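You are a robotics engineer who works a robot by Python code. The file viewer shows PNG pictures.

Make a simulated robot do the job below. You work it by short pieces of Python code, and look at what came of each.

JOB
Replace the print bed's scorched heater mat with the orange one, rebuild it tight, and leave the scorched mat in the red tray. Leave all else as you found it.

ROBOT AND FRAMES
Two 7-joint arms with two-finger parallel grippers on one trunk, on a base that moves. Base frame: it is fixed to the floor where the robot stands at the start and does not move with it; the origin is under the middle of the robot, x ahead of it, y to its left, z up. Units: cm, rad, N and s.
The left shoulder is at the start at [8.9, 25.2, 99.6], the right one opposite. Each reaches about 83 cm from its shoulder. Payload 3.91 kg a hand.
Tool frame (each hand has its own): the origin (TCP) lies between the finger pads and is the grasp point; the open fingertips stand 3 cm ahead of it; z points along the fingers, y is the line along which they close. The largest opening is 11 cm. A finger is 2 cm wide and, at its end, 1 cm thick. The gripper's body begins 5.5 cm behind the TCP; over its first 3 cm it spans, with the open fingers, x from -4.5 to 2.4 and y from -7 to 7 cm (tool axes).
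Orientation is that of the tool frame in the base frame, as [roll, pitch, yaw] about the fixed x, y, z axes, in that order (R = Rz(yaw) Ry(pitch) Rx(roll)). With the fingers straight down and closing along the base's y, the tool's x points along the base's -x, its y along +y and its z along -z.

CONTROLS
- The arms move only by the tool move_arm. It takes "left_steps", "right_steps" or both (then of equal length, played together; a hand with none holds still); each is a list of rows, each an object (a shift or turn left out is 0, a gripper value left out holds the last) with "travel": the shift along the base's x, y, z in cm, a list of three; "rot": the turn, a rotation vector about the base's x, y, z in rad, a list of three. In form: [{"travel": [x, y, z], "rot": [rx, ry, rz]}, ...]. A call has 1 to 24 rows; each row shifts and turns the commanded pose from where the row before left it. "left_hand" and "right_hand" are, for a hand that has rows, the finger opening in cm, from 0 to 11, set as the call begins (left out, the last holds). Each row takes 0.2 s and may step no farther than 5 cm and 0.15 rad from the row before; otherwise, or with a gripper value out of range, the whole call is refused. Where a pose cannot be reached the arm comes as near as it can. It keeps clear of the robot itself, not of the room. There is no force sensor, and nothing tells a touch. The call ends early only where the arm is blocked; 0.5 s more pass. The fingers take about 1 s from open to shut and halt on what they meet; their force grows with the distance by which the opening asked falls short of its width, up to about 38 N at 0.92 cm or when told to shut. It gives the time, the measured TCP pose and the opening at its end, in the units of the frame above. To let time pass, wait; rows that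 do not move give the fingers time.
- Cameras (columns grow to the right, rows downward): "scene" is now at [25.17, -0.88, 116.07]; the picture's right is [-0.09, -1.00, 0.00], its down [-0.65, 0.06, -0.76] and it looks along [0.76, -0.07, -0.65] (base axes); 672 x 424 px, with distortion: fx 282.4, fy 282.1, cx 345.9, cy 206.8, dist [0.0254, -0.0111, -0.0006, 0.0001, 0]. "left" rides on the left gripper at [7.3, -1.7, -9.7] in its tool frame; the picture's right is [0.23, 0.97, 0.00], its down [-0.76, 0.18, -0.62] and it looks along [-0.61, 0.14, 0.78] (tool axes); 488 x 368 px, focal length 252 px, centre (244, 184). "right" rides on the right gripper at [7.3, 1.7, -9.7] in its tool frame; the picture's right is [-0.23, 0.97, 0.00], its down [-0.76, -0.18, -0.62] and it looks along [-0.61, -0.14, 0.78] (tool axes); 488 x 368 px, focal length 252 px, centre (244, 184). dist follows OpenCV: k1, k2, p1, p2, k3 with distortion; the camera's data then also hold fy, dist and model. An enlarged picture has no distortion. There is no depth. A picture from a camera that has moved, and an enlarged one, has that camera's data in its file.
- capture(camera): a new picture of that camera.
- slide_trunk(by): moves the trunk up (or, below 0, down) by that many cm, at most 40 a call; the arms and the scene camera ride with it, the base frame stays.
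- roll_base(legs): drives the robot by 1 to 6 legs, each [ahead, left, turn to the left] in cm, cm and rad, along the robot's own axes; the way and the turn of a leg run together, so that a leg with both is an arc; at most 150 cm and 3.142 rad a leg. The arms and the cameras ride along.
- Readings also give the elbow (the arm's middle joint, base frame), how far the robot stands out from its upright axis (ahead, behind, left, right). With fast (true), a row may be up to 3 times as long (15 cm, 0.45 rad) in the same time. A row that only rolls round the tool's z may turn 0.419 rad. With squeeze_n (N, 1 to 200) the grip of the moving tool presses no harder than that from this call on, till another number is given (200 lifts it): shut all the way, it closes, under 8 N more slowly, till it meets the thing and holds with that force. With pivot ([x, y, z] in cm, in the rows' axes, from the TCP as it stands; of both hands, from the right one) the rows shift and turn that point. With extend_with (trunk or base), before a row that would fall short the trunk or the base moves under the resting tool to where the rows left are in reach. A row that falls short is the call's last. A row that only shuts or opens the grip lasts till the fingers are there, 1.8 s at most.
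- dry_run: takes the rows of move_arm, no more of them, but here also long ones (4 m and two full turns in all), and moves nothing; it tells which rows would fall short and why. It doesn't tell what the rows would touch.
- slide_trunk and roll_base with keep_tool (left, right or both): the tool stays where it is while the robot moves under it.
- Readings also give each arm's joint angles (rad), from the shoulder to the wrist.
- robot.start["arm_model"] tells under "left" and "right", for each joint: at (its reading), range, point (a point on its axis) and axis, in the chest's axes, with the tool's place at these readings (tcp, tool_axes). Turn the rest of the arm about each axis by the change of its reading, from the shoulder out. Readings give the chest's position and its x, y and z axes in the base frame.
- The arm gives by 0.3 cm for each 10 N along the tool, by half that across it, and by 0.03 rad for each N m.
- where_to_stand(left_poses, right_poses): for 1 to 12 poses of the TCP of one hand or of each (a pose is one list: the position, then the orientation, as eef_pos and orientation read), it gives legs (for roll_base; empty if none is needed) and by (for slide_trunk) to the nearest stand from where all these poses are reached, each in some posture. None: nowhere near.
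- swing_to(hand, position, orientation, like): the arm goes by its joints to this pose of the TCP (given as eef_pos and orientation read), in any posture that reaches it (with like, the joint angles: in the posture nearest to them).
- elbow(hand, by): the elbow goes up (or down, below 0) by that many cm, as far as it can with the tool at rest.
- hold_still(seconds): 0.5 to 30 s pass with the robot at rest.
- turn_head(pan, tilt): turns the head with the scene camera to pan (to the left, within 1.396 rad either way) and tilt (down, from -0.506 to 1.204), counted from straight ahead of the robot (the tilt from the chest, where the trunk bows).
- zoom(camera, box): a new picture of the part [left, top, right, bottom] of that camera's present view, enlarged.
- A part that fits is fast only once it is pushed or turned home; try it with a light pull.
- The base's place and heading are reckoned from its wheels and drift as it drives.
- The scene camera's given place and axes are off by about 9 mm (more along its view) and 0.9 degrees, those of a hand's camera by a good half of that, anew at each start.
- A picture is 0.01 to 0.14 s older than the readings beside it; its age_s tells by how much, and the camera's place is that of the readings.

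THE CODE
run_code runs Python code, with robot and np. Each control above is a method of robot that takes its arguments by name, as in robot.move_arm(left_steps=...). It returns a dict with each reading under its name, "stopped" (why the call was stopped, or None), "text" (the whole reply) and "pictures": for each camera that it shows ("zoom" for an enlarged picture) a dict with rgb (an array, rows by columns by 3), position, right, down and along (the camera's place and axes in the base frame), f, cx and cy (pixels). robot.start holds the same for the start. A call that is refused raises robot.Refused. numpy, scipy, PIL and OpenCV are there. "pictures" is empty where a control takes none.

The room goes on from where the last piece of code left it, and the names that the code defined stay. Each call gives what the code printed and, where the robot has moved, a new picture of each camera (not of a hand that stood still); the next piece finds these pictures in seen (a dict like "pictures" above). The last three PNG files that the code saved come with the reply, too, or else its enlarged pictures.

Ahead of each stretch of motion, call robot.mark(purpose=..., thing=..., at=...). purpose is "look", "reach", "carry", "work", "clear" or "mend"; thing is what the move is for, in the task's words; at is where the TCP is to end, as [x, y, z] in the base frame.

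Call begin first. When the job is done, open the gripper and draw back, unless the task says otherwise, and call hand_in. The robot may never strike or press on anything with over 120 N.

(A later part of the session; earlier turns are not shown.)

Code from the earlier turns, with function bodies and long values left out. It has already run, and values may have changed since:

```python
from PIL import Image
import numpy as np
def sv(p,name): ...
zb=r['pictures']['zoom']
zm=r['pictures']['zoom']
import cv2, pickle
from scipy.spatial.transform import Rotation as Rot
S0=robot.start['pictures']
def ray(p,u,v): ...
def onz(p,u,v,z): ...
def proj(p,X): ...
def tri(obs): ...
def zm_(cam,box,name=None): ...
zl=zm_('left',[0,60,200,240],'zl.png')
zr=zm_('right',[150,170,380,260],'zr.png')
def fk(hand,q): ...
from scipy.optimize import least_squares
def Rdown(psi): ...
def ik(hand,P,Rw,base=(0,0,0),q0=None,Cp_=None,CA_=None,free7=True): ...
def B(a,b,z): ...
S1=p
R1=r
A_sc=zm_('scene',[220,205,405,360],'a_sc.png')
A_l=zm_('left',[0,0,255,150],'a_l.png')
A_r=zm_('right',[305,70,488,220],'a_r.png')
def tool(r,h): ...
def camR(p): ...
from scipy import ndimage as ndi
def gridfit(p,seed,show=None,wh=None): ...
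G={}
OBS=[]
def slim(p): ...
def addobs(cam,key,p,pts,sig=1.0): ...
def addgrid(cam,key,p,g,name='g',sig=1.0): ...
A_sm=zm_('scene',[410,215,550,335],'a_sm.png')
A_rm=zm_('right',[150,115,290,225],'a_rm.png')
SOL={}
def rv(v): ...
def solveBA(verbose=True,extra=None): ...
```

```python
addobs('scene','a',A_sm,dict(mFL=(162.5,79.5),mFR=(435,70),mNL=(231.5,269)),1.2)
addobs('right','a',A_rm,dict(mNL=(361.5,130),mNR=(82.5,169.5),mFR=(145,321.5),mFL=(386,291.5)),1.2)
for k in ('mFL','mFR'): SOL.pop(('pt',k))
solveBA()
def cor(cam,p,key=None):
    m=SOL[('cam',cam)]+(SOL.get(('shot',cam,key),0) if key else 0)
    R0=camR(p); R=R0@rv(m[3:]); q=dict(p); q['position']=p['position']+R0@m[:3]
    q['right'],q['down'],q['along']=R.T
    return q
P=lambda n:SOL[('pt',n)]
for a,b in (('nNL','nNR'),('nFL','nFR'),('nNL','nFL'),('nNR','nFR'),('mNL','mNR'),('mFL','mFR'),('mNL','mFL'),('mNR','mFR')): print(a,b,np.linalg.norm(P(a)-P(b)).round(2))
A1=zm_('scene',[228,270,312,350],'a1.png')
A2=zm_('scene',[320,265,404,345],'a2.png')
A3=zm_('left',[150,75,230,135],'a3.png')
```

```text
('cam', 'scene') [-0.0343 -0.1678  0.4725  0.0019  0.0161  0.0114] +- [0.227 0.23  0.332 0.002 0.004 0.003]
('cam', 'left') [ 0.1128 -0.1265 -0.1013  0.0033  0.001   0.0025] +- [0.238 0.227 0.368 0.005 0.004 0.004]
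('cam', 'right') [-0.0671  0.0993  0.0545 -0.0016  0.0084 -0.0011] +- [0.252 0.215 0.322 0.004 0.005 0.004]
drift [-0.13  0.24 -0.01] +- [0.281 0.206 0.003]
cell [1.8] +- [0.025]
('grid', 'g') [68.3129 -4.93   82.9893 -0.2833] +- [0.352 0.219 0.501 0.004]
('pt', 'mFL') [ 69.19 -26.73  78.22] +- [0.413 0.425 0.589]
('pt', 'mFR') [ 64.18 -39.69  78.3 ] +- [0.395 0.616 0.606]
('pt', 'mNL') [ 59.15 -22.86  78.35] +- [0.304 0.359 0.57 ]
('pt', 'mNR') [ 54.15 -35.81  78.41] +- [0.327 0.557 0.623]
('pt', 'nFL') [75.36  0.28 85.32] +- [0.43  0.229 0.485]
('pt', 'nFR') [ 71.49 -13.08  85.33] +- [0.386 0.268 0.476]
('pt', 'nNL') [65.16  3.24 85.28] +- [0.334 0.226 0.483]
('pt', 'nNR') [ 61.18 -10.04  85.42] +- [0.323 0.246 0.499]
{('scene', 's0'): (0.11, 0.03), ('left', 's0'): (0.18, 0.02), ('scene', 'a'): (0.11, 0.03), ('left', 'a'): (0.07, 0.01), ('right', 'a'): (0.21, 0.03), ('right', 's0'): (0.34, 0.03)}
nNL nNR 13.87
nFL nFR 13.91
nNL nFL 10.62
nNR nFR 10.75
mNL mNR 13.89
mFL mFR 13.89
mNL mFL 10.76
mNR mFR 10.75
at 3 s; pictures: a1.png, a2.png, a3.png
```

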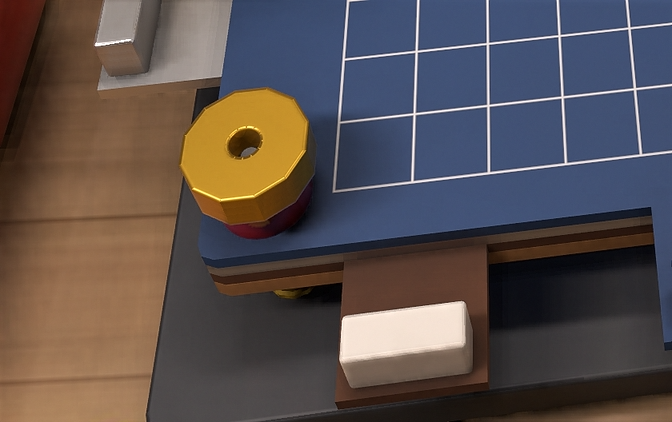

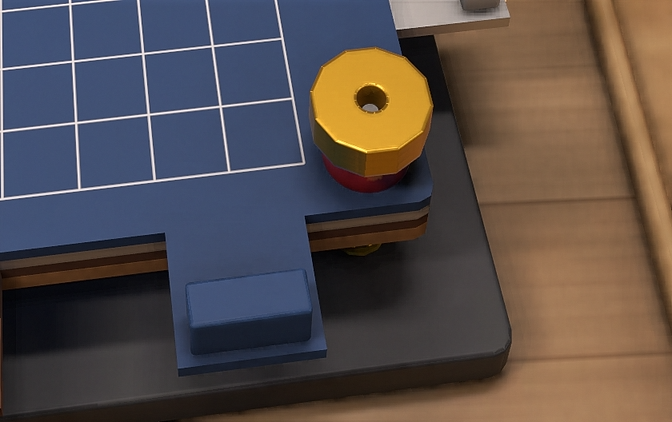

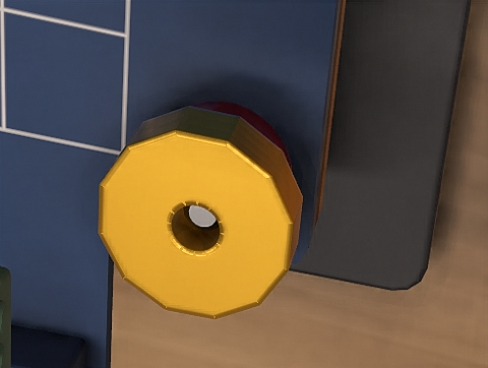

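```python
CAMOFF={'left':np.array([7.3,-1.7,-9.7]),'right':np.array([7.3,1.7,-9.7])}
def _cr(sg):
    a=-np.array([7.3,sg*1.7,-9.7]); r_=np.array([-sg*0.2268,0.9739,0]); al=np.array([-0.6073,-sg*0.1414,0.7818]); al/=np.linalg.norm(al)
    r_-=al*(al@r_); r_/=np.linalg.norm(r_); return np.array([r_,np.cross(al,r_),al]).T
CAMROT={'left':_cr(-1),'right':_cr(1)}
def est(r,h,pic=None):
    P_,R_=tool(r,h); Ps=[P_];Rs=[R_]
    if pic is not None:
        R2=camR(pic)@CAMROT[h].T; Rs.append(R2); Ps.append(pic['position']-R_@CAMOFF[h])
    return np.mean(Ps,0),Rot.from_matrix(Rs).mean().as_matrix()
def fkw(r,h):
    p,R,_=fk(h,r[h+'_joint angles']); CA_=np.array(r['chest axes']).T
    return np.array(r['chest position'])+CA_@p,CA_@R
for h in ('left','right'):
    a,b=est(R1,h,seen[h]); print(a.round(2),Rot.from_matrix(b@Rdown(-0.302).T).as_rotvec().round(4),fkw(R1,h)[0].round(2))
CMD={h:[est(R1,h,seen[h])[0],Rdown(-0.302)] for h in ('left','right')}
PSI={'right':-0.302,'left':-0.302}
YB=-0.283
U=np.array([np.cos(YB),np.sin(YB),0]);V=np.array([-np.sin(YB),np.cos(YB),0]);Z=np.array([0,0,1.])
BC=np.array([68.3,-4.93,0])
def bedp(u,v,z): return BC+u*U+v*V+z*Z
def ease(n,kind='both'):
    t=np.linspace(0,1,n+1)
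    if n<4 or kind=='none': return t
    return 0.45*t+0.55*(0.5-0.5*np.cos(np.pi*t))
def rows_between(P0,R0,P1,R1_,n):
    w=Rot.from_matrix(R1_@R0.T).as_rotvec(); s=np.diff(ease(n))
    return [dict(travel=((P1-P0)*k).tolist(),rot=(w*k).tolist()) for k in s]
# left ready pose: over the red tray, tilted toward the bed
RL=rv(-0.62*U)@Rdown(YB-np.pi/2); RL=rv([0,0,-0.14])@RL
PL=bedp(-1,26,93.5)
cp=dict(position=PL+RL@CAMOFF['left'],f=252,cx=244,cy=184); cp['right'],cp['down'],cp['along']=(RL@CAMROT['left']).T
print('tool z',RL[:,2].round(2),'cam',cp['position'].round(1),proj(cp,[P('nNL'),P('nNR'),P('nFL'),P('nFR'),bedp(0,0,84)]).round(0))
rowsL=rows_between(*CMD['left'],PL,RL,15)
rowsR=[dict(travel=((np.array([57,-11,99.])-CMD['right'][0])*k).tolist(),rot=[0,0,-1.0*k]) for k in np.diff(ease(15))]
print(max(np.linalg.norm(x['rot']) for x in rowsL))
print(robot.dry_run(left_steps=rowsL,right_steps=rowsR)['text'])
```

```text
[74.69  5.68 97.02] [-0.0003  0.0007  0.0009] [74.61  5.84 96.99]
[ 45.98 -17.39 103.17] [ 0.0007 -0.0009 -0.0015] [ 45.93 -17.44 103.09]
tool z [-0.24 -0.53 -0.81] cam [77.8 31.6 97.2] [[213. 159.]
 [218. 188.]
 [293. 171.]
 [276. 196.]
 [250. 173.]]
0.1552731640746574
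every row is in reach
at 3 s; pictures: scene
```

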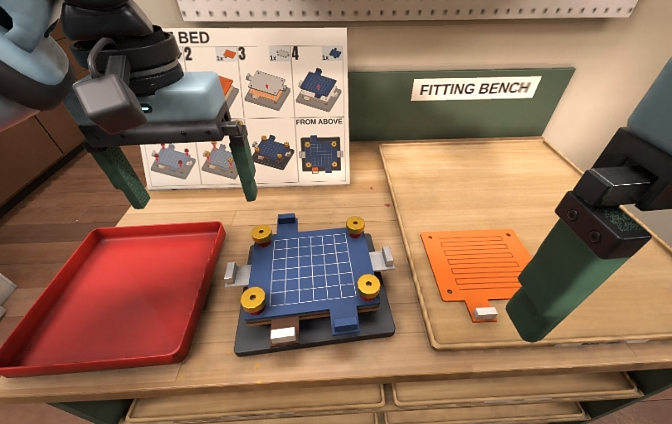

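```python
LOG=[]
def run(left=None,right=None,**kw):
    a={}
    if left is not None: a['left_steps']=left
    if right is not None: a['right_steps']=right
    r=robot.move_arm(**a,**kw)
    for h,rows in (('left',left),('right',right)):
        if rows is None: continue
        for x in rows:
            CMD[h][0]=CMD[h][0]+np.array(x.get('travel',[0,0,0])); w=np.array(x.get('rot',[0,0,0]),float)
            CMD[h][1]=rv(w)@CMD[h][1]; PSI[h]+=w[2]
        P_,R_=tool(r,h)
        print(h,'t',r['clock'],'cmd',CMD[h][0].round(2),'psi %.3f'%PSI[h],'err',(P_-CMD[h][0]).round(2),Rot.from_matrix(R_@CMD[h][1].T).as_rotvec().round(4),'w',r[h+'_width'],'q',np.round(r[h+'_joint angles'],2))
    if r['stopped'] or 'short' in r['text']: print('STOPPED',r['stopped'],r['text'])
    LOG.append(({k:v for k,v in r.items() if k!='pictures'},{h:(CMD[h][0].copy(),CMD[h][1].copy()) for h in CMD}))
    return r
rowsL=rows_between(*CMD['left'],PL,RL,16)
rowsR=[dict(travel=((np.array([57,-10.5,98.])-CMD['right'][0])*k).tolist(),rot=[0,0,-0.9*k]) for k in np.diff(ease(16))]
robot.mark(purpose='reach',thing='near right thumb nut',at=[61.2,-10.0,87.6])
r=run(left=rowsL,right=rowsR,right_hand=4.6); R2=r
print(r['text']); print(r['pictures'].keys())
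```

```text
left t 6.7 cmd [74.6  20.32 93.5 ] psi -1.934 err [-0.06  0.08 -0.02] [-0.0003 -0.0031  0.0023] w 10.99 q [ 1.94  1.11 -0.95  1.84  2.07 -1.6  -0.89]
right t 6.7 cmd [ 57.  -10.5  98. ] psi -1.202 err [ 0.12  0.04 -0.1 ] [-0.0013  0.0033  0.0024] w 4.61 q [ 2.6   0.47 -1.46  1.97 -1.12  1.7  -0.7 ]
clock: 6.7
left_eef_pos: [74.54, 20.4, 93.48]
left_orientation: [3.138, 0.619, 1.148]
left_width: 10.99
left_joint angles: [1.943, 1.108, -0.949, 1.836, 2.07, -1.602, -0.887]
left_elbow: [61.02, 52.57, 96.75]
right_eef_pos: [57.12, -10.46, 97.9]
right_orientation: [-3.138, 0.0, 1.942]
right_width: 4.61
right_joint angles: [2.597, 0.473, -1.457, 1.97, -1.124, 1.696, -0.696]
right_elbow: [44.77, -38.21, 112.01]
left joints allow a turn about the tool's z of: [2.269, -4.014]
right joints allow a turn about the tool's z of: [3.84, -2.443]
trunk travel left (down, up): [-25.5, 26.0]
robot x, y, heading: [20.58, 8.74, -0.3]
stands out: [55.7, 32.1, 61.6, 43.9]
chest position: [27.3, 6.57, 100.64]
chest axes: [[0.7726, -0.2404, -0.5876], [0.2972, 0.9548, 0.0001], [0.561, -0.1747, 0.8092]]
head pan, tilt: [-0.093, 0.735]
dict_keys([])
at 7 s; pictures: scene, right, left
```

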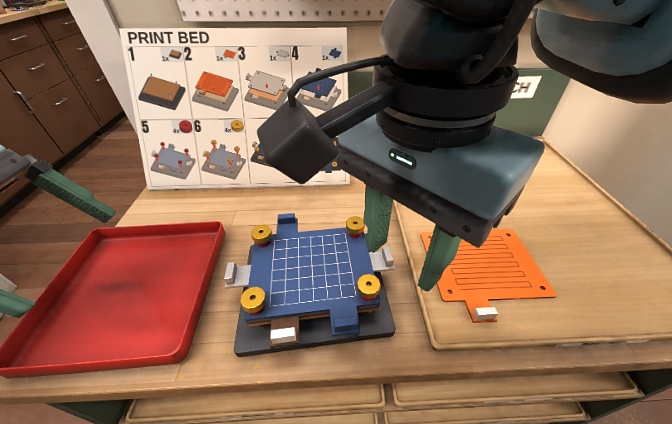

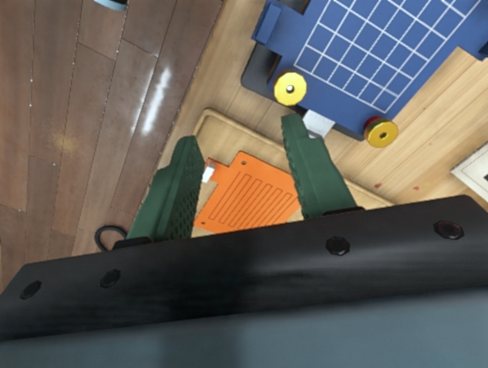

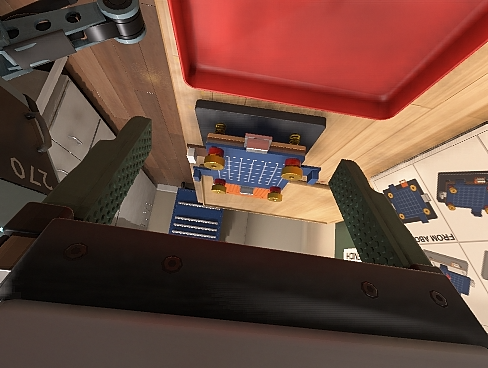

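```python
B_r=zm_('right',[250,0,450,150],'b_r.png')
B_l=zm_('left',[180,95,335,210],'b_l.png')
B_sm=zm_('scene',[410,215,570,335],'b_sm.png')
B_r2=zm_('right',[160,100,330,228])
FING=[]
FING.append(('B',4.61,B_r2))
```

```text
at 7 s; pictures: b_r.png, b_l.png, b_sm.png
```

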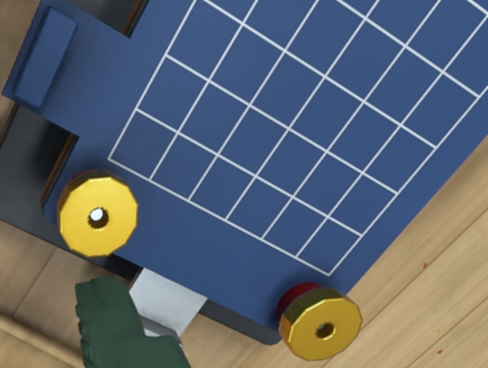

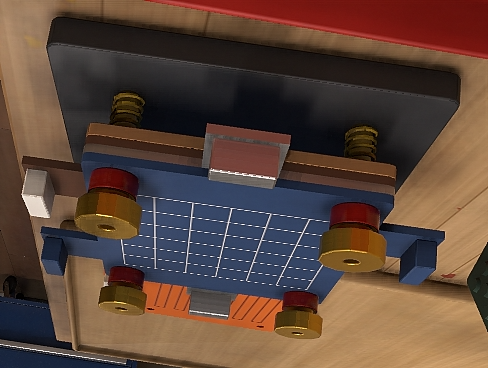

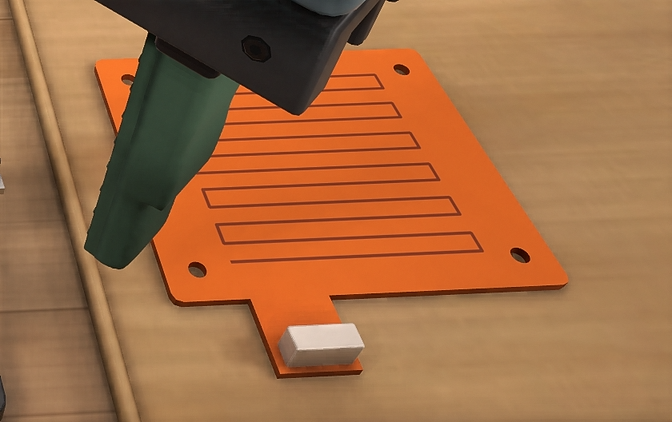

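```python
def gpt(name,i,j):
    gx=SOL[('grid',name)]; c=SOL['cell'][0]; a,b=(i-3)*c,(j-3)*c
    return np.array([gx[0]+a*np.cos(gx[3])-b*np.sin(gx[3]),gx[1]+a*np.sin(gx[3])+b*np.cos(gx[3]),gx[2]])
def autogrid(cam,p,name='g'):
    q=cor(cam,p); ks=[(0,0),(6,0),(6,6),(0,6)]
    uv=proj(q,[gpt(name,*k) for k in ks]); print('pred',uv.round(0).tolist())
    return gridfit(p,dict(zip(ks,uv)))
G['B_r']=autogrid('right',B_r); print({k:v.round(1) for k,v in G['B_r'].items() if k in((0,0),(6,0),(6,3))})
addgrid('right','b',B_r,G['B_r'])
addobs('right','b',B_r,dict(nNR=(98,216.5),nFR=(325,331)),1.2)
addobs('left','b',B_l,dict(nNL=(105.5,226),nFL=(352,261.5),nNR=(120.5,307),nFR=(298,333)),1.2)
addobs('scene','b',B_sm,dict(mNL=(197.5,269),mNR=(520,255),mFR=(401,69.5)),1.2)
print(proj(cor('left',B_l),[gpt('g',0,6),gpt('g',6,6),gpt('g',3,6),gpt('g',3,0)]))
solveBA()
```

```text
pred [[112.0, 167.0], [331.0, 281.0], [577.0, -8.0], [321.0, -212.0]]
grid 214 rms cells 0.004 30
{(6, 0): array([328.4, 274.7]), (6, 3): array([436. , 147.2])}
[[106.47665583 174.81701052]
 [347.44080156 208.35292483]
 [227.17948081 191.6156906 ]
 [211.87609235 265.2796054 ]]
('cam', 'scene') [-0.0705 -0.3093  0.901   0.0026  0.017   0.0126] +- [0.164 0.208 0.223 0.002 0.003 0.003]
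('cam', 'left') [-0.1483 -0.1867 -0.1322  0.003  -0.0018  0.0023] +- [0.126 0.196 0.187 0.004 0.003 0.003]
('cam', 'right') [ 0.1646  0.3653  0.3654 -0.0008  0.0115  0.0002] +- [0.137 0.175 0.225 0.003 0.003 0.003]
drift [ 0.27  0.17 -0.01] +- [0.123 0.184 0.003]
cell [1.76] +- [0.008]
('grid', 'g') [68.1853 -4.9828 83.5657 -0.2851] +- [0.096 0.088 0.215 0.003]
('pt', 'mFL') [ 69.01 -26.29  78.9 ] +- [0.205 0.17  0.285]
('pt', 'mFR') [ 64.07 -38.93  78.99] +- [0.213 0.258 0.303]
('pt', 'mNL') [ 59.22 -22.51  79.01] +- [0.142 0.139 0.257]
('pt', 'mNR') [ 54.35 -35.21  79.  ] +- [0.178 0.222 0.292]
('pt', 'nFL') [75.08  0.09 85.86] +- [0.102 0.094 0.214]
('pt', 'nFR') [ 71.28 -12.96  85.86] +- [0.107 0.102 0.221]
('pt', 'nNL') [65.11  3.01 85.82] +- [0.102 0.098 0.215]
('pt', 'nNR') [61.28 -9.99 85.83] +- [0.107 0.102 0.229]
{('scene', 's0'): (0.11, 0.03), ('left', 's0'): (0.23, 0.02), ('scene', 'a'): (0.13, 0.02), ('left', 'a'): (0.09, 0.03), ('right', 'a'): (0.15, 0.04), ('right', 's0'): (0.34, 0.03), ('right', 'b'): (0.08, 0.05), ('left', 'b'): (0.28, 0.03), ('scene', 'b'): (0.11, 0.01)}
at 7 s; pictures: none, as the robot has not moved
```

```python
def path(h,wps,step=3.5,dpsi=0.40,minrows=2):
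    """wps: list of (x,y,z,psi) for a hand that keeps its tilt; eased along the whole polyline"""
    pts=np.array([np.r_[CMD[h][0],PSI[h]]]+[np.array(w,float) for w in wps])
    d=np.diff(pts,axis=0); cost=np.maximum(np.linalg.norm(d[:,:3],axis=1)/step,np.abs(d[:,3])/dpsi)+1e-9
    cum=np.r_[0,np.cumsum(cost)]
    n=max(minrows,int(np.ceil(cum[-1])))
    while True:
        s=ease(n)*cum[-1]; q=np.stack([np.interp(s,cum,pts[:,i]) for i in range(4)],1); dq=np.diff(q,axis=0)
        if np.linalg.norm(dq[:,:3],axis=1).max()<=min(4.9,step*1.3) and np.abs(dq[:,3]).max()<=dpsi*1.03: break
        n+=1
    return [dict(travel=x[:3].tolist(),rot=[0,0,float(x[3])]) for x in dq]
rows=path('right',[(61.0,-10.0,94.5,-3.1)]); print(len(rows))
try:
    r=run(right=rows); R3=r
except robot.Refused as e: print('refused',e)
```

```text
6
refused row 1 steps farther than a row can; nothing moved
at 7 s; pictures: scene
```

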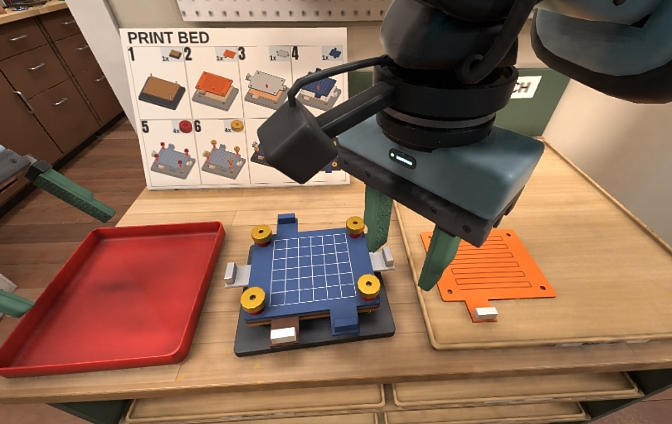

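```python
rows=path('right',[(61.0,-10.0,94.5,-3.1)],dpsi=0.3); print(len(rows))
r=run(right=rows,fast=True); R3=r
C_r=zm_('right',[100,0,400,226],'c_r.png')
```

```text
8
right t 8.8 cmd [ 61.  -10.   94.5] psi -3.100 err [ 0.09 -0.04 -0.01] [-0.0017  0.0019 -0.0016] w 4.61 q [ 2.65  0.42 -1.65  1.87 -1.15  1.55  1.1 ]
at 9 s; pictures: scene, right, c_r.png
```

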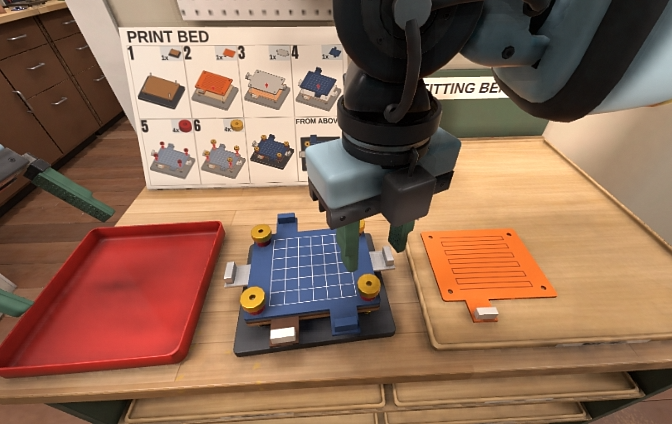

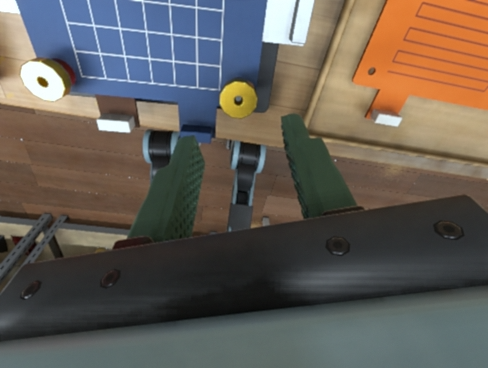

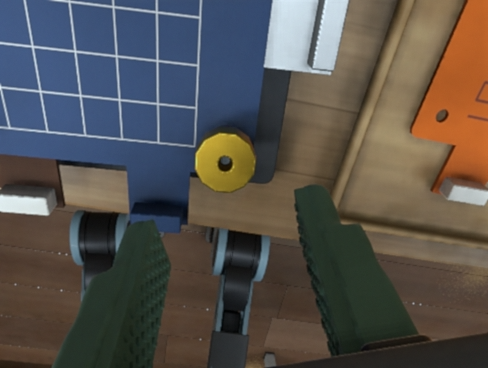

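```python
C_r1=zm_('right',[10,0,270,135],'c_r1.png')
C_r2=zm_('right',[195,65,285,133],'c_r2.png')
C_r3=zm_('right',[340,40,430,135],'c_r3.png')
G['C_r']=autogrid('right',C_r1); addgrid('right','c',C_r1,G['C_r'])
print(proj(cor('right',C_r1),[P('nNL'),P('nNR')]),proj(cor('right',C_r2),[P('nNR')]),proj(cor('right',C_r3),[P('mNL')]))
```

```text
pred [[390.0, 168.0], [404.0, -199.0], [18.0, -260.0], [134.0, 143.0]]
grid 160 rms cells 0.0038 23
[[ 60.48042094 154.09817074]
 [424.02555545 189.61544759]] [[221.85017755 194.85364172]] [[188.69456703 121.84212028]]
at 9 s; pictures: c_r1.png, c_r2.png, c_r3.png
```

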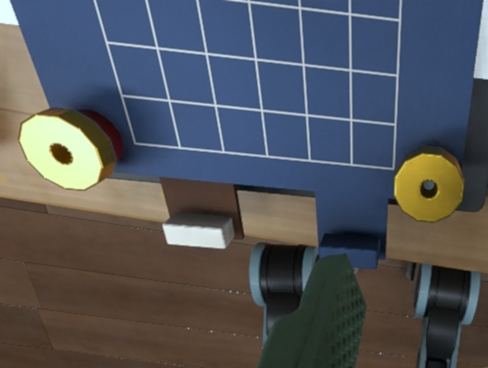

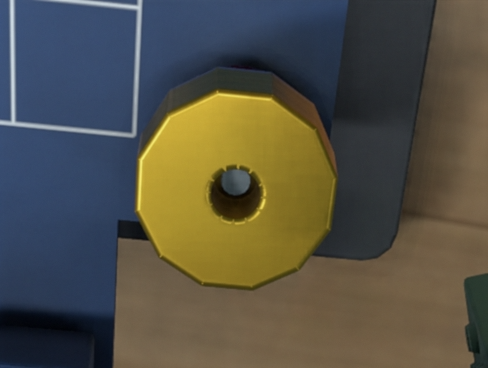

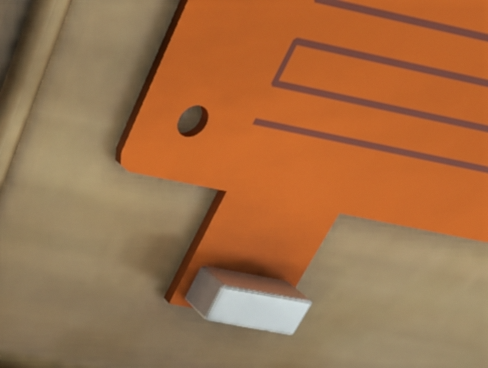

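```python
addobs('right','c',C_r1,dict(nNL=(61.5,153)),1.2)
addobs('right','c',C_r2,dict(nNR=(236,194)),1.5)
addobs('right','c',C_r3,dict(mNL=(193,121)),1.5)
solveBA()
def nutpoly(q,verts,z):
    X=np.array([onz(q,u,v,z) for u,v in verts])[:,:2]
    s=least_squares(lambda x:np.linalg.norm(X-x[:2],axis=1)-x[2],[*X.mean(0),1.5]).x
    a=np.arctan2(*(X-s[:2]).T[::-1]); ph=np.angle(np.exp(12j*a).mean())/12
    print('centre',s[:2].round(2),'R',s[2].round(3),'vertex angle',round(ph,3),abs(np.exp(12j*a).mean()).round(2))
    return s,ph
q=cor('right',C_r2,'c')
nutpoly(q,[(217,91),(272,97),(315,129),(336,180),(330,230),(297,270),(252,289),(203,285),(160,256),(136,207),(139,157),(168,114)],P('nNR')[2])
print('hole dia',np.linalg.norm(onz(q,209,194,P('nNR')[2])-onz(q,263,194,P('nNR')[2])))
def zat(q,u,v,xy):
    o,d=ray(q,u,v); t=((np.array(xy[:2])-o[:2])@d[:2])/(d[:2]@d[:2]); return (o+t*d)
print('stud top',zat(q,236,181,P('nNR')))
print('nut bottom',zat(q,222,68,onz(q,217,91,P('nNR')[2])))
q3=cor('right',C_r3,'c'); print('mat hole',np.linalg.norm(onz(q3,178,121,P('mNL')[2])-onz(q3,208,121,P('mNL')[2])))
F1=zm_('right',[155,115,215,175],'f1.png'); F2=zm_('right',[265,100,335,160],'f2.png')
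FL1=zm_('left',[185,130,250,200],'fl1.png')
```

```text
('cam', 'scene') [ 0.0197 -0.2832  0.8911  0.0028  0.0157  0.0132] +- [0.131 0.198 0.21  0.002 0.003 0.002]
('cam', 'left') [-0.1629 -0.1941 -0.137   0.0034 -0.0016  0.0023] +- [0.116 0.19  0.185 0.003 0.003 0.003]
('cam', 'right') [ 0.0389  0.352   0.4321 -0.0007  0.0141  0.001 ] +- [0.076 0.148 0.211 0.003 0.002 0.002]
drift [ 0.25  0.14 -0.01] +- [0.104 0.172 0.003]
cell [1.76] +- [0.007]
('grid', 'g') [68.1604 -5.0126 83.5496 -0.2849] +- [0.067 0.056 0.206 0.003]
('pt', 'mFL') [ 68.99 -26.31  78.87] +- [0.177 0.137 0.273]
('pt', 'mFR') [ 64.05 -38.94  78.96] +- [0.166 0.211 0.281]
('pt', 'mNL') [ 59.2  -22.54  78.96] +- [0.069 0.075 0.215]
('pt', 'mNR') [ 54.33 -35.23  78.96] +- [0.126 0.164 0.265]
('pt', 'nFL') [75.07  0.07 85.83] +- [0.088 0.077 0.205]
('pt', 'nFR') [ 71.26 -13.    85.83] +- [0.079 0.067 0.213]
('pt', 'nNL') [65.1   2.99 85.78] +- [0.073 0.072 0.205]
('pt', 'nNR') [ 61.25 -10.07  85.78] +- [0.057 0.056 0.211]
{('scene', 's0'): (0.16, 0.03), ('left', 's0'): (0.23, 0.02), ('scene', 'a'): (0.09, 0.02), ('left', 'a'): (0.1, 0.03), ('right', 'a'): (0.15, 0.05), ('right', 's0'): (0.33, 0.03), ('right', 'b'): (0.16, 0.06), ('left', 'b'): (0.28, 0.03), ('scene', 'b'): (0.12, 0.01), ('right', 'c'): (0.18, 0.03)}
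centre [ 61.24 -10.08] R 1.377 vertex angle -0.03 0.99
hole dia 0.7333760131330417
stud top [ 61.25045765 -10.08630981  85.29195964]
nut bottom [ 62.60695834 -10.1605471   84.75174273]
mat hole 0.7388662496870537
at 9 s; pictures: f1.png, f2.png, fl1.png
```

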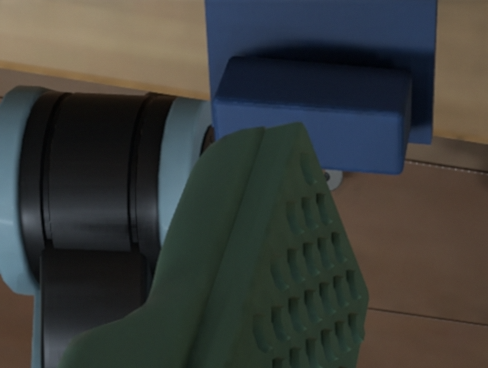

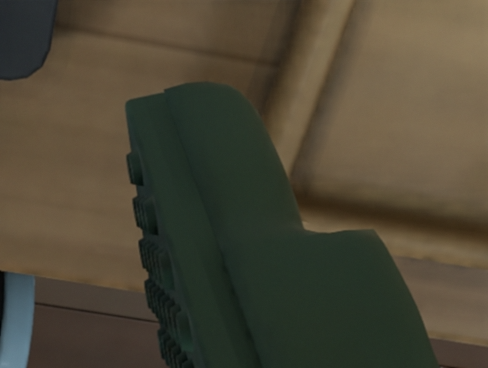

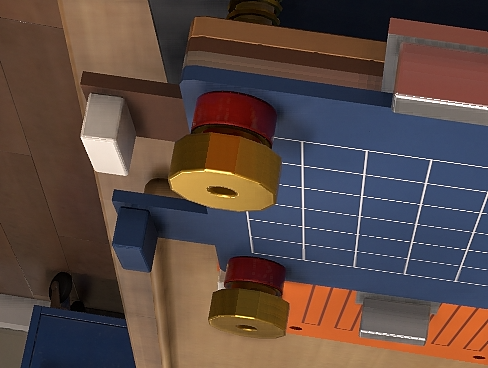

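```python
def intool(p,h='right',m=None):
    """camera dict expressed in the tool frame"""
    m=SOL[('cam',h)] if m is None else m
    R0=CAMROT[h]; q=dict(p); q['position']=CAMOFF[h]+R0@m[:3]; q['right'],q['down'],q['along']=(R0@rv(m[3:])).T
    return q
for p,u,v in ((F1,303,123),(F2,127,102),(F1,368,297)):
    print(onz(intool(p),u,v,3.0).round(2),onz(intool(p,m=np.zeros(6)),u,v,3.0).round(2))
print(intool(F1)['position'])
# mean nominal offset from all samples
for rr,pp in ((robot.start,S0['right']),(R1,A_r),(R2,B_r),(R3,C_r1)):
    P_,R_=tool(rr,'right'); print((R_.T@(pp['position']-P_)).round(2))
ql=cor('left',FL1,'b')
nl=P('nNL'); e=nl+V*1.35
for n,(u,v) in dict(topedge=(222,170),bodybot=(223,134)).items(): print(n,zat(ql,u,v,e).round(2))
e=nl+V*1.0
for n,(u,v) in dict(sptop=(234,120),spbot=(236,92)).items(): print(n,zat(ql,u,v,e).round(2))
print('spacer dia',np.linalg.norm(zat(ql,195,108,nl)-zat(ql,277,117,nl)))
print(robot.dry_run(right_steps=[dict(travel=[0.25,-0.07,-3],rot=[0,0,-1.85])])['text'])
```

```text
[ 0.92 -2.34  3.  ] [ 1.47 -2.49  3.  ]
[0.92 2.45 3.  ] [1.45 2.36 3.  ]
[-1.01 -2.36  3.  ] [-0.48 -2.52  3.  ]
[ 6.76076294  1.61436303 -9.5816986 ]
[ 7.39  1.67 -9.65]
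[ 7.19  1.64 -9.82]
[ 7.28  1.56 -9.71]
[ 7.25  1.79 -9.72]
topedge [65.59  4.23 85.81]
bodybot [65.47  4.28 84.89]
sptop [65.52  3.89 84.33]
spbot [65.45  3.91 83.59]
spacer dia 2.082056857900051
every row is in reach
at 9 s; pictures: scene
```

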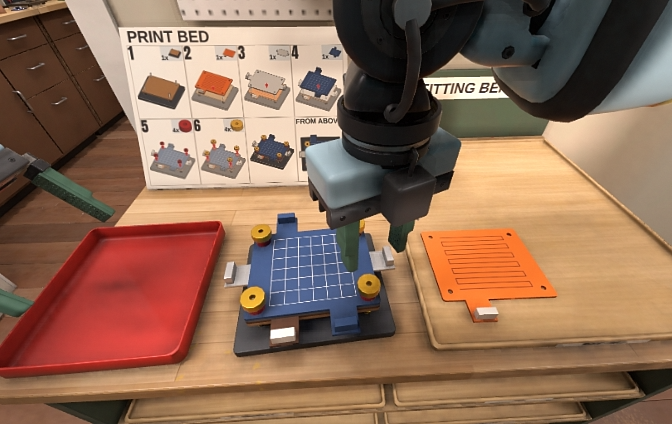

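```python
gx=SOL[('grid','g')]; YB=gx[3]; BC=np.array([gx[0],gx[1],0])
U=np.array([np.cos(YB),np.sin(YB),0]);V=np.array([-np.sin(YB),np.cos(YB),0])
def uvz(X): X=np.array(X); return np.array([(X-BC)@U,(X-BC)@V,X[2]])
for n in ('nNL','nNR','nFR','nFL'): print(n,uvz(P(n)).round(2))
qa=cor('scene',A2,'a'); qb=cor('right',B_r,'b'); qc=cor('right',F1,'c'); qa1=cor('scene',A1,'a')
X,e=tri([(qa,305,269),(qc,409,120)]); print('blue block top far-right',uvz(X).round(2),e)
X,e=tri([(qa,312,308),(qc,402,173)]); print('blue block top near-right',uvz(X).round(2),e)
zb_=X[2]
print('blue block top',[uvz(onz(qa,u,v,zb_)).round(2) for u,v in [(186,283),(305,269),(312,308),(189,322)]])
print('blue tab',[uvz(onz(qa,u,v,gx[2])).round(2) for u,v in [(165,233),(304,215),(327,349),(178,367)]])
qc1=cor('right',C_r1,'c')
X,e=tri([(qa1,341,357),(qc1,166,244)]); print('white block top near-left',uvz(X).round(2),e)
print('white block top',[uvz(onz(qa1,u,v,X[2])).round(2) for u,v in [(341,316),(465,301),(472,342),(341,357)]])
Gs=zm_('scene',[355,235,410,285],'gs.png')
Gr=zm_('right',[250,0,330,60],'gr.png')
```

```text
nNL [-5.19  6.81 85.78]
nNR [-5.21 -6.79 85.78]
nFR [ 5.22 -6.8  85.83]
nFL [ 5.21  6.82 85.83]
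blue block top far-right [-8.58 -4.82 84.92] [0.05, 0.05]
blue block top near-right [-9.43 -4.79 84.91] [0.01, 0.01]
blue block top [array([-8.55, -2.23, 84.91]), array([-8.57, -4.77, 84.91]), array([-9.43, -4.78, 84.91]), array([-9.4 , -2.21, 84.91])]
blue tab [array([-6.64, -1.9 , 83.55]), array([-6.61, -5.09, 83.55]), array([-9.72, -5.1 , 83.55]), array([-9.69, -1.91, 83.55])]
white block top near-left [-9.45  4.76 84.23] [0.04, 0.04]
white block top [array([-8.6 ,  4.78, 84.23]), array([-8.61,  2.2 , 84.23]), array([-9.5 ,  2.05, 84.23]), array([-9.46,  4.72, 84.23])]
at 9 s; pictures: gs.png, gr.png
```

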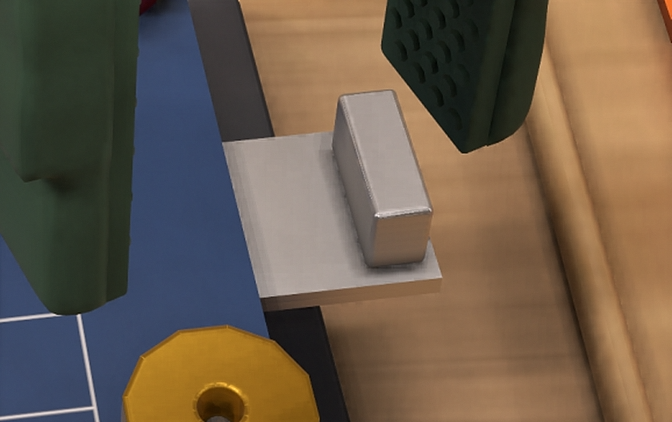

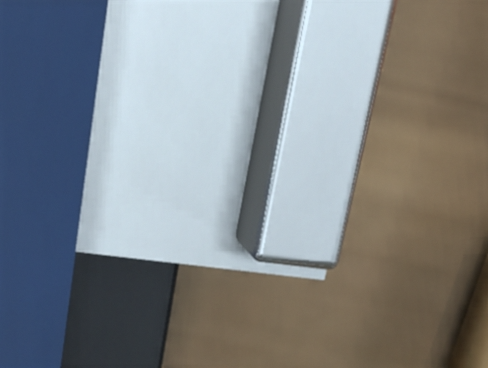

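```python
STUD={'NR':bedp(-5.2,-6.8,0),'NL':bedp(-5.2,6.8,0),'FR':bedp(5.2,-6.8,0),'FL':bedp(5.2,6.8,0)}
s_=STUD['NR']
r=run(right=path('right',[(s_[0],s_[1],90.0,-4.48),(s_[0],s_[1],87.8,-4.48)],dpsi=0.3,step=1.5),fast=True); R4=r
NB=[200,50,320,140]
D_r=zm_('right',[170,95,320,208],'d_r.png')
D_l=zm_('left',[185,150,255,215],'d_l.png')
```

```text
right t 10.7 cmd [ 61.26 -10.08  87.8 ] psi -4.480 err [0.12 0.01 0.08] [-0.0004  0.0016 -0.0016] w 4.61 q [ 2.63  0.4  -1.83  1.93 -1.22  1.36  2.48]
at 11 s; pictures: scene, right, d_r.png, d_l.png
```

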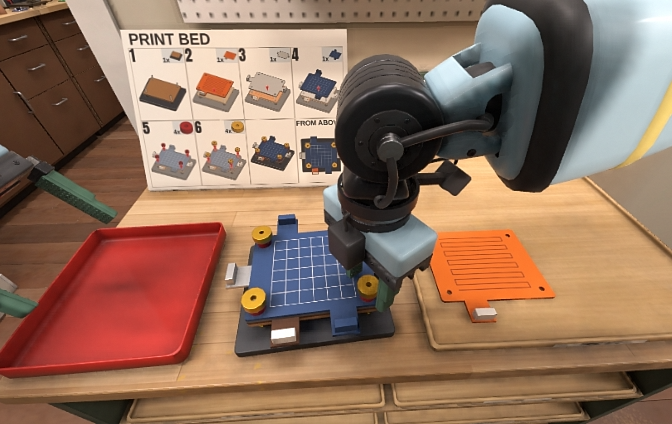

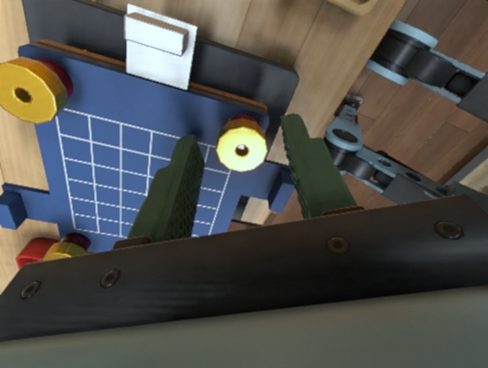

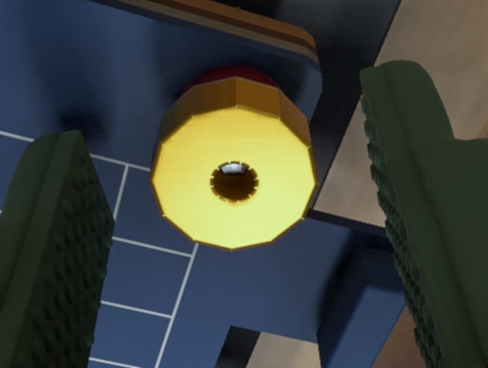

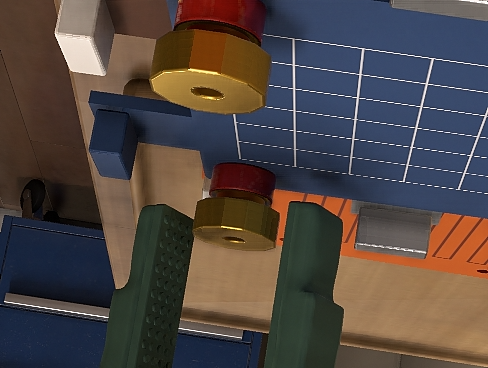

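```python
D_r1=zm_('right',[0,60,260,256])
G['D_r']=autogrid('right',D_r1); addgrid('right','d',D_r1,G['D_r'])
addobs('right','d',D_r,dict(nNR=(234,182)),1.2)
solveBA()
qt=intool(D_r)
vs=[(236,105),(278,116),(308,146),(316,183),(304,216),(273,241),(231,249),(193,239),(163,214),(151,181),(159,144),(191,115)]
for z in (1.9,2.0,2.1):
    nutpoly(qt,vs,z); print(onz(qt,234,182,z).round(2))
print(intool(F1)['position'])
for p,u,v in ((F1,303,123),(F2,127,102),(F1,368,297)): print(onz(intool(p),u,v,3.0).round(2))
print(SOL[('shot','right','d')])
```

```text
pred [[439.0, 172.0], [96.0, 85.0], [136.0, 316.0], [380.0, 357.0]]
grid 195 rms cells 0.0043 28
('cam', 'scene') [-0.0109 -0.2918  0.8229  0.0026  0.0162  0.0134] +- [0.125 0.193 0.202 0.002 0.003 0.002]
('cam', 'left') [-0.1332 -0.197  -0.1716  0.003  -0.0023  0.0025] +- [0.112 0.185 0.182 0.003 0.003 0.003]
('cam', 'right') [-0.0247  0.3332  0.3664 -0.0015  0.0149  0.0017] +- [0.062 0.14  0.194 0.002 0.002 0.002]
drift [ 0.23  0.18 -0.01] +- [0.101 0.17  0.003]
cell [1.76] +- [0.006]
('grid', 'g') [68.146  -4.9849 83.5573 -0.2854] +- [0.058 0.048 0.202 0.003]
('pt', 'mFL') [ 68.96 -26.31  78.88] +- [0.172 0.133 0.271]
('pt', 'mFR') [ 64.01 -38.94  78.98] +- [0.161 0.202 0.278]
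('pt', 'mNL') [ 59.17 -22.54  78.97] +- [0.063 0.068 0.21 ]
('pt', 'mNR') [ 54.28 -35.22  78.98] +- [0.122 0.156 0.261]
('pt', 'nFL') [75.07  0.1  85.85] +- [0.082 0.072 0.2  ]
('pt', 'nFR') [ 71.25 -12.98  85.85] +- [0.072 0.062 0.209]
('pt', 'nNL') [65.09  3.02 85.79] +- [0.065 0.063 0.201]
('pt', 'nNR') [ 61.23 -10.03  85.81] +- [0.047 0.046 0.206]
{('scene', 's0'): (0.14, 0.04), ('left', 's0'): (0.24, 0.02), ('scene', 'a'): (0.1, 0.02), ('left', 'a'): (0.1, 0.03), ('right', 'a'): (0.15, 0.07), ('right', 's0'): (0.29, 0.02), ('right', 'b'): (0.16, 0.06), ('left', 'b'): (0.31, 0.04), ('scene', 'b'): (0.11, 0.02), ('right', 'c'): (0.21, 0.06), ('right', 'd'): (0.16, 0.06)}
centre [0.03 0.07] R 1.352 vertex angle 0.243 0.99
[0.02 0.07 1.9 ]
centre [-0.03  0.06] R 1.364 vertex angle 0.243 0.99
[-0.04  0.06  2.  ]
centre [-0.09  0.05] R 1.375 vertex angle 0.243 0.99
[-0.1   0.05  2.1 ]
[ 6.82937613  1.56502917 -9.62126068]
[ 0.96 -2.4   3.  ]
[0.95 2.42 3.  ]
[-0.98 -2.42  3.  ]
[-0.05781184 -0.0039633  -0.05692119 -0.00022736  0.00018848 -0.00026397]
at 11 s; pictures: 055_zoom.png
```

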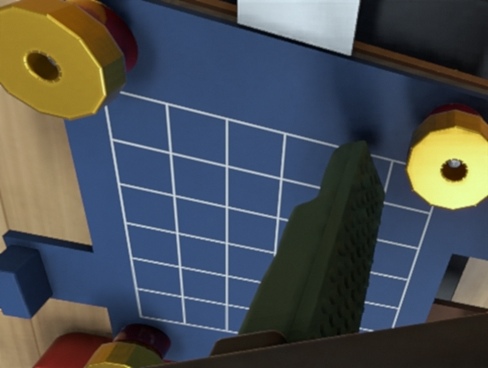

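```python
ZERO=[dict(travel=[0,0,0])]
def grip(w,h='right',**kw):
    return run(**{h:ZERO,h+'_hand':w},**kw)
robot.mark(purpose='work',thing='near right thumb nut',at=CMD['right'][0].round(2).tolist())
r=grip(0)
def rollrows(dpsi,dz=0,mx=0.4):
    n=int(np.ceil(abs(dpsi)/mx-1e-9))
    return [dict(travel=[0,0,dz/n],rot=[0,0,dpsi/n]) for i in range(n)]
r=run(right=[dict(rot=[0,0,a]) for a in (0.1,0.15,0.25,0.274,0.274)])
E_r=zm_('right',[170,95,320,208],'e_r.png')
E_l=zm_('left',[185,150,255,215],'e_l.png')
E_s=zm_('scene',[220,205,405,360],'e_s.png')
```

```text
right t 11.5 cmd [ 61.26 -10.08  87.8 ] psi -4.480 err [ 0.08 -0.01  0.08] [-0.0008  0.0035 -0.0016] w 2.56 q [ 2.63  0.4  -1.83  1.93 -1.22  1.36  2.48]
right t 13.0 cmd [ 61.26 -10.08  87.8 ] psi -3.432 err [-0.02  0.01  0.07] [-0.0002 -0.002   0.0044] w 2.49 q [ 2.54  0.42 -1.73  1.94 -1.29  1.45  1.46]
at 13 s; pictures: scene, right, e_r.png, e_l.png, e_s.png
```

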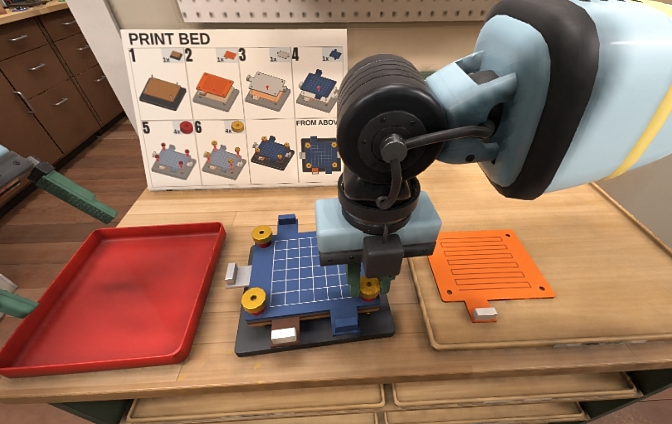

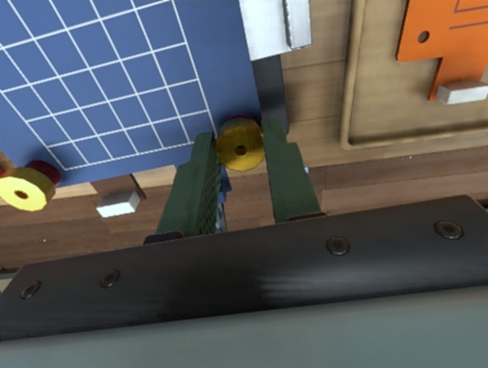

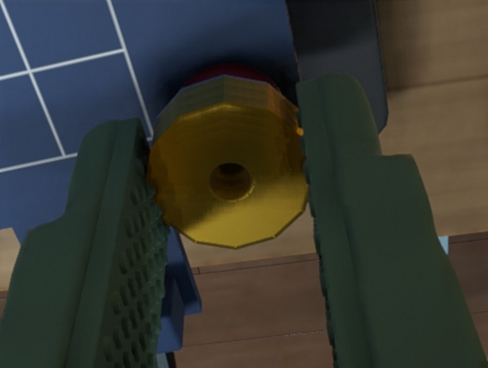

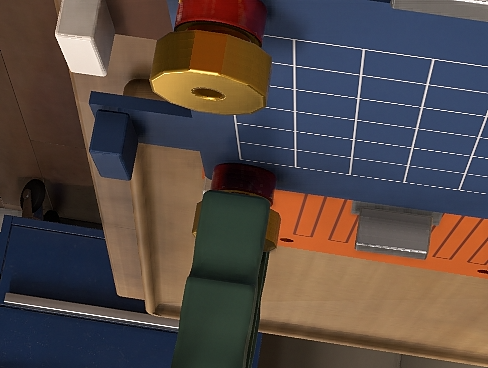

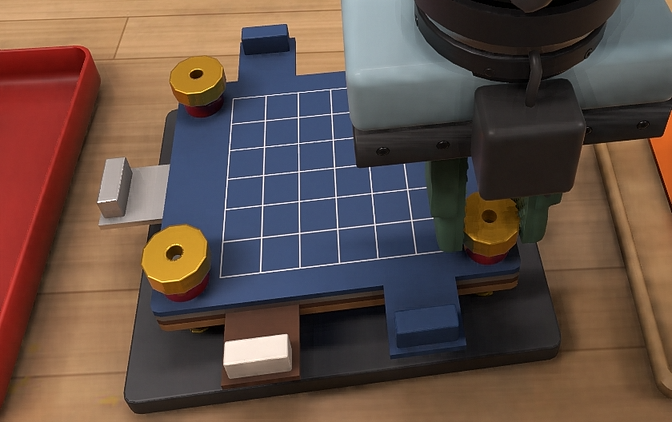

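```python
d=8*0.5236+0.18
try:
    r=run(right=rollrows(d,dz=0.3)); ROLLZ=True
except robot.Refused as e:
    print('refused',e); ROLLZ=False
if ROLLZ:
    E_r2=zm_('right',[170,95,320,208],'e_r.png')
    E_l2=zm_('left',[185,150,255,215],'e_l.png')
    print(r['text'])
```

```text
right t 15.6 cmd [ 61.26 -10.08  88.1 ] psi 0.937 err [ 0.07  0.08 -0.11] [0.0045 0.0011 0.0038] w 2.49 q [ 2.28  0.42 -1.45  1.93 -1.44  1.68 -2.86]
clock: 15.6
left_eef_pos: [74.58, 20.46, 93.4]
left_orientation: [3.14, 0.619, 1.15]
left_width: 10.99
left_joint angles: [1.937, 1.11, -0.96, 1.838, 2.066, -1.593, -0.888]
left_elbow: [60.85, 52.77, 97.03]
right_eef_pos: [61.33, -10.0, 87.99]
right_orientation: [3.138, 0.003, -2.201]
right_width: 2.49
right_joint angles: [2.285, 0.422, -1.45, 1.934, -1.435, 1.684, -2.859]
right_elbow: [48.13, -37.81, 102.91]
right joints allow a turn about the tool's z of: [6.109, -0.175]
trunk travel left (down, up): [-25.5, 26.0]
robot x, y, heading: [20.58, 8.74, -0.3]
stands out: [55.7, 32.0, 61.6, 42.2]
chest position: [27.38, 6.69, 101.15]
chest axes: [[0.774, -0.2411, -0.5855], [0.2972, 0.9548, -0.0003], [0.5592, -0.1738, 0.8106]]
head pan, tilt: [-0.093, 0.735]
at 16 s; pictures: scene, right, e_r.png, e_l.png
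```

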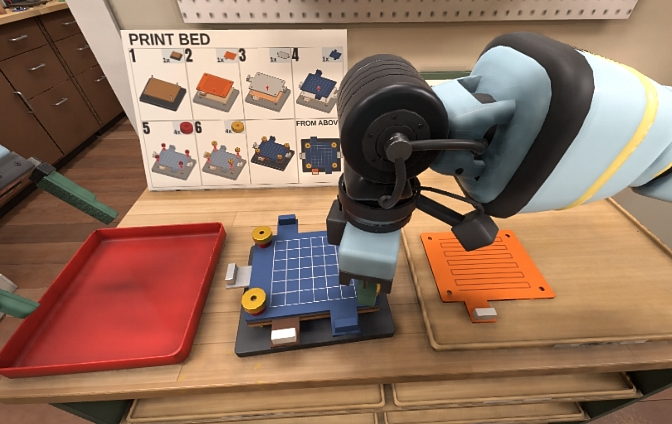

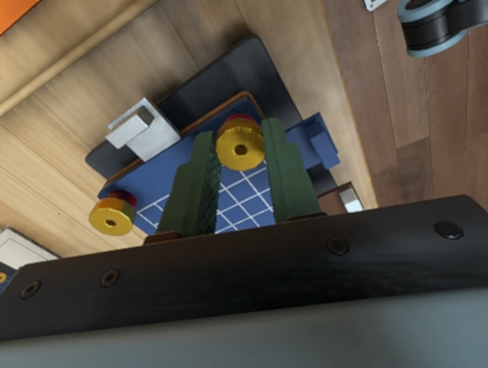

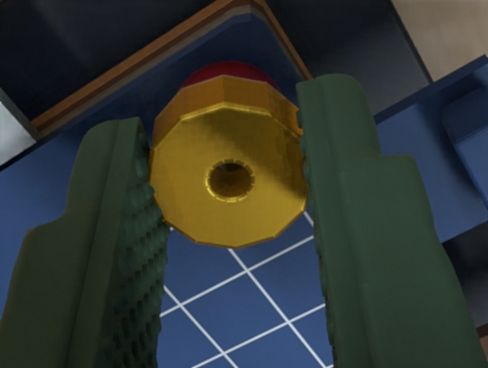

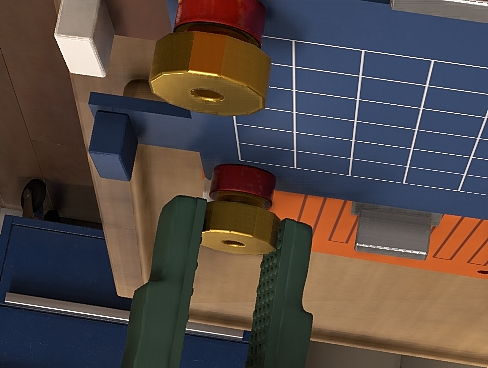

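```python
def crop(p,box,k=4):
    im=Image.fromarray(p['rgb']).crop(box); return im.resize((im.width*k,im.height*k),Image.BICUBIC)
def side(ims,name):
    W=sum(i.width for i in ims);H=max(i.height for i in ims); o=Image.new('RGB',(W,H)); x=0
    for i in ims: o.paste(i,(x,0)); x+=i.width
    o.save(name)
side([crop(p,(180,150,300,270)) for p in (D_l,E_l,E_l2)],'cmp.png')
def match(a,b,box,m=15):
    t=a['rgb'][box[1]:box[3],box[0]:box[2]]; x0=max(0,box[0]-m);y0=max(0,box[1]-m); s=b['rgb'][y0:box[3]+m,x0:box[2]+m]
    R=cv2.matchTemplate(s,t,cv2.TM_CCOEFF_NORMED); j,i=np.unravel_index(R.argmax(),R.shape)
    def sub(a,b,c): return 0.5*(a-c)/(a-2*b+c)
    dx=sub(*R[j,i-1:i+2]) if 0<i<R.shape[1]-1 else 0; dy=sub(*R[j-1:j+2,i]) if 0<j<R.shape[0]-1 else 0
    return round(x0+i+dx-box[0],2),round(y0+j+dy-box[1],2),round(float(R.max()),2)
print('bg',match(D_l,E_l2,(290,100,440,185)),'spacer',match(D_l,E_l2,(208,155,280,180)),'nut',match(D_l,E_l2,(215,230,255,252)))
print(D_l['f'],np.linalg.norm(D_l['position']-P('nNR')))
side([crop(p,(140,40,330,260),2) for p in (D_r,E_r,E_r2)],'cmp2.png')
```

```text
bg (np.float64(10.8), np.float64(3.01), 0.59) spacer (np.float64(-1.22), np.float64(1.02), 0.86) nut (np.float64(-0.33), np.float64(4.09), 0.59)
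1424.6 46.230324417510225
at 16 s; pictures: cmp.png, cmp2.png
```

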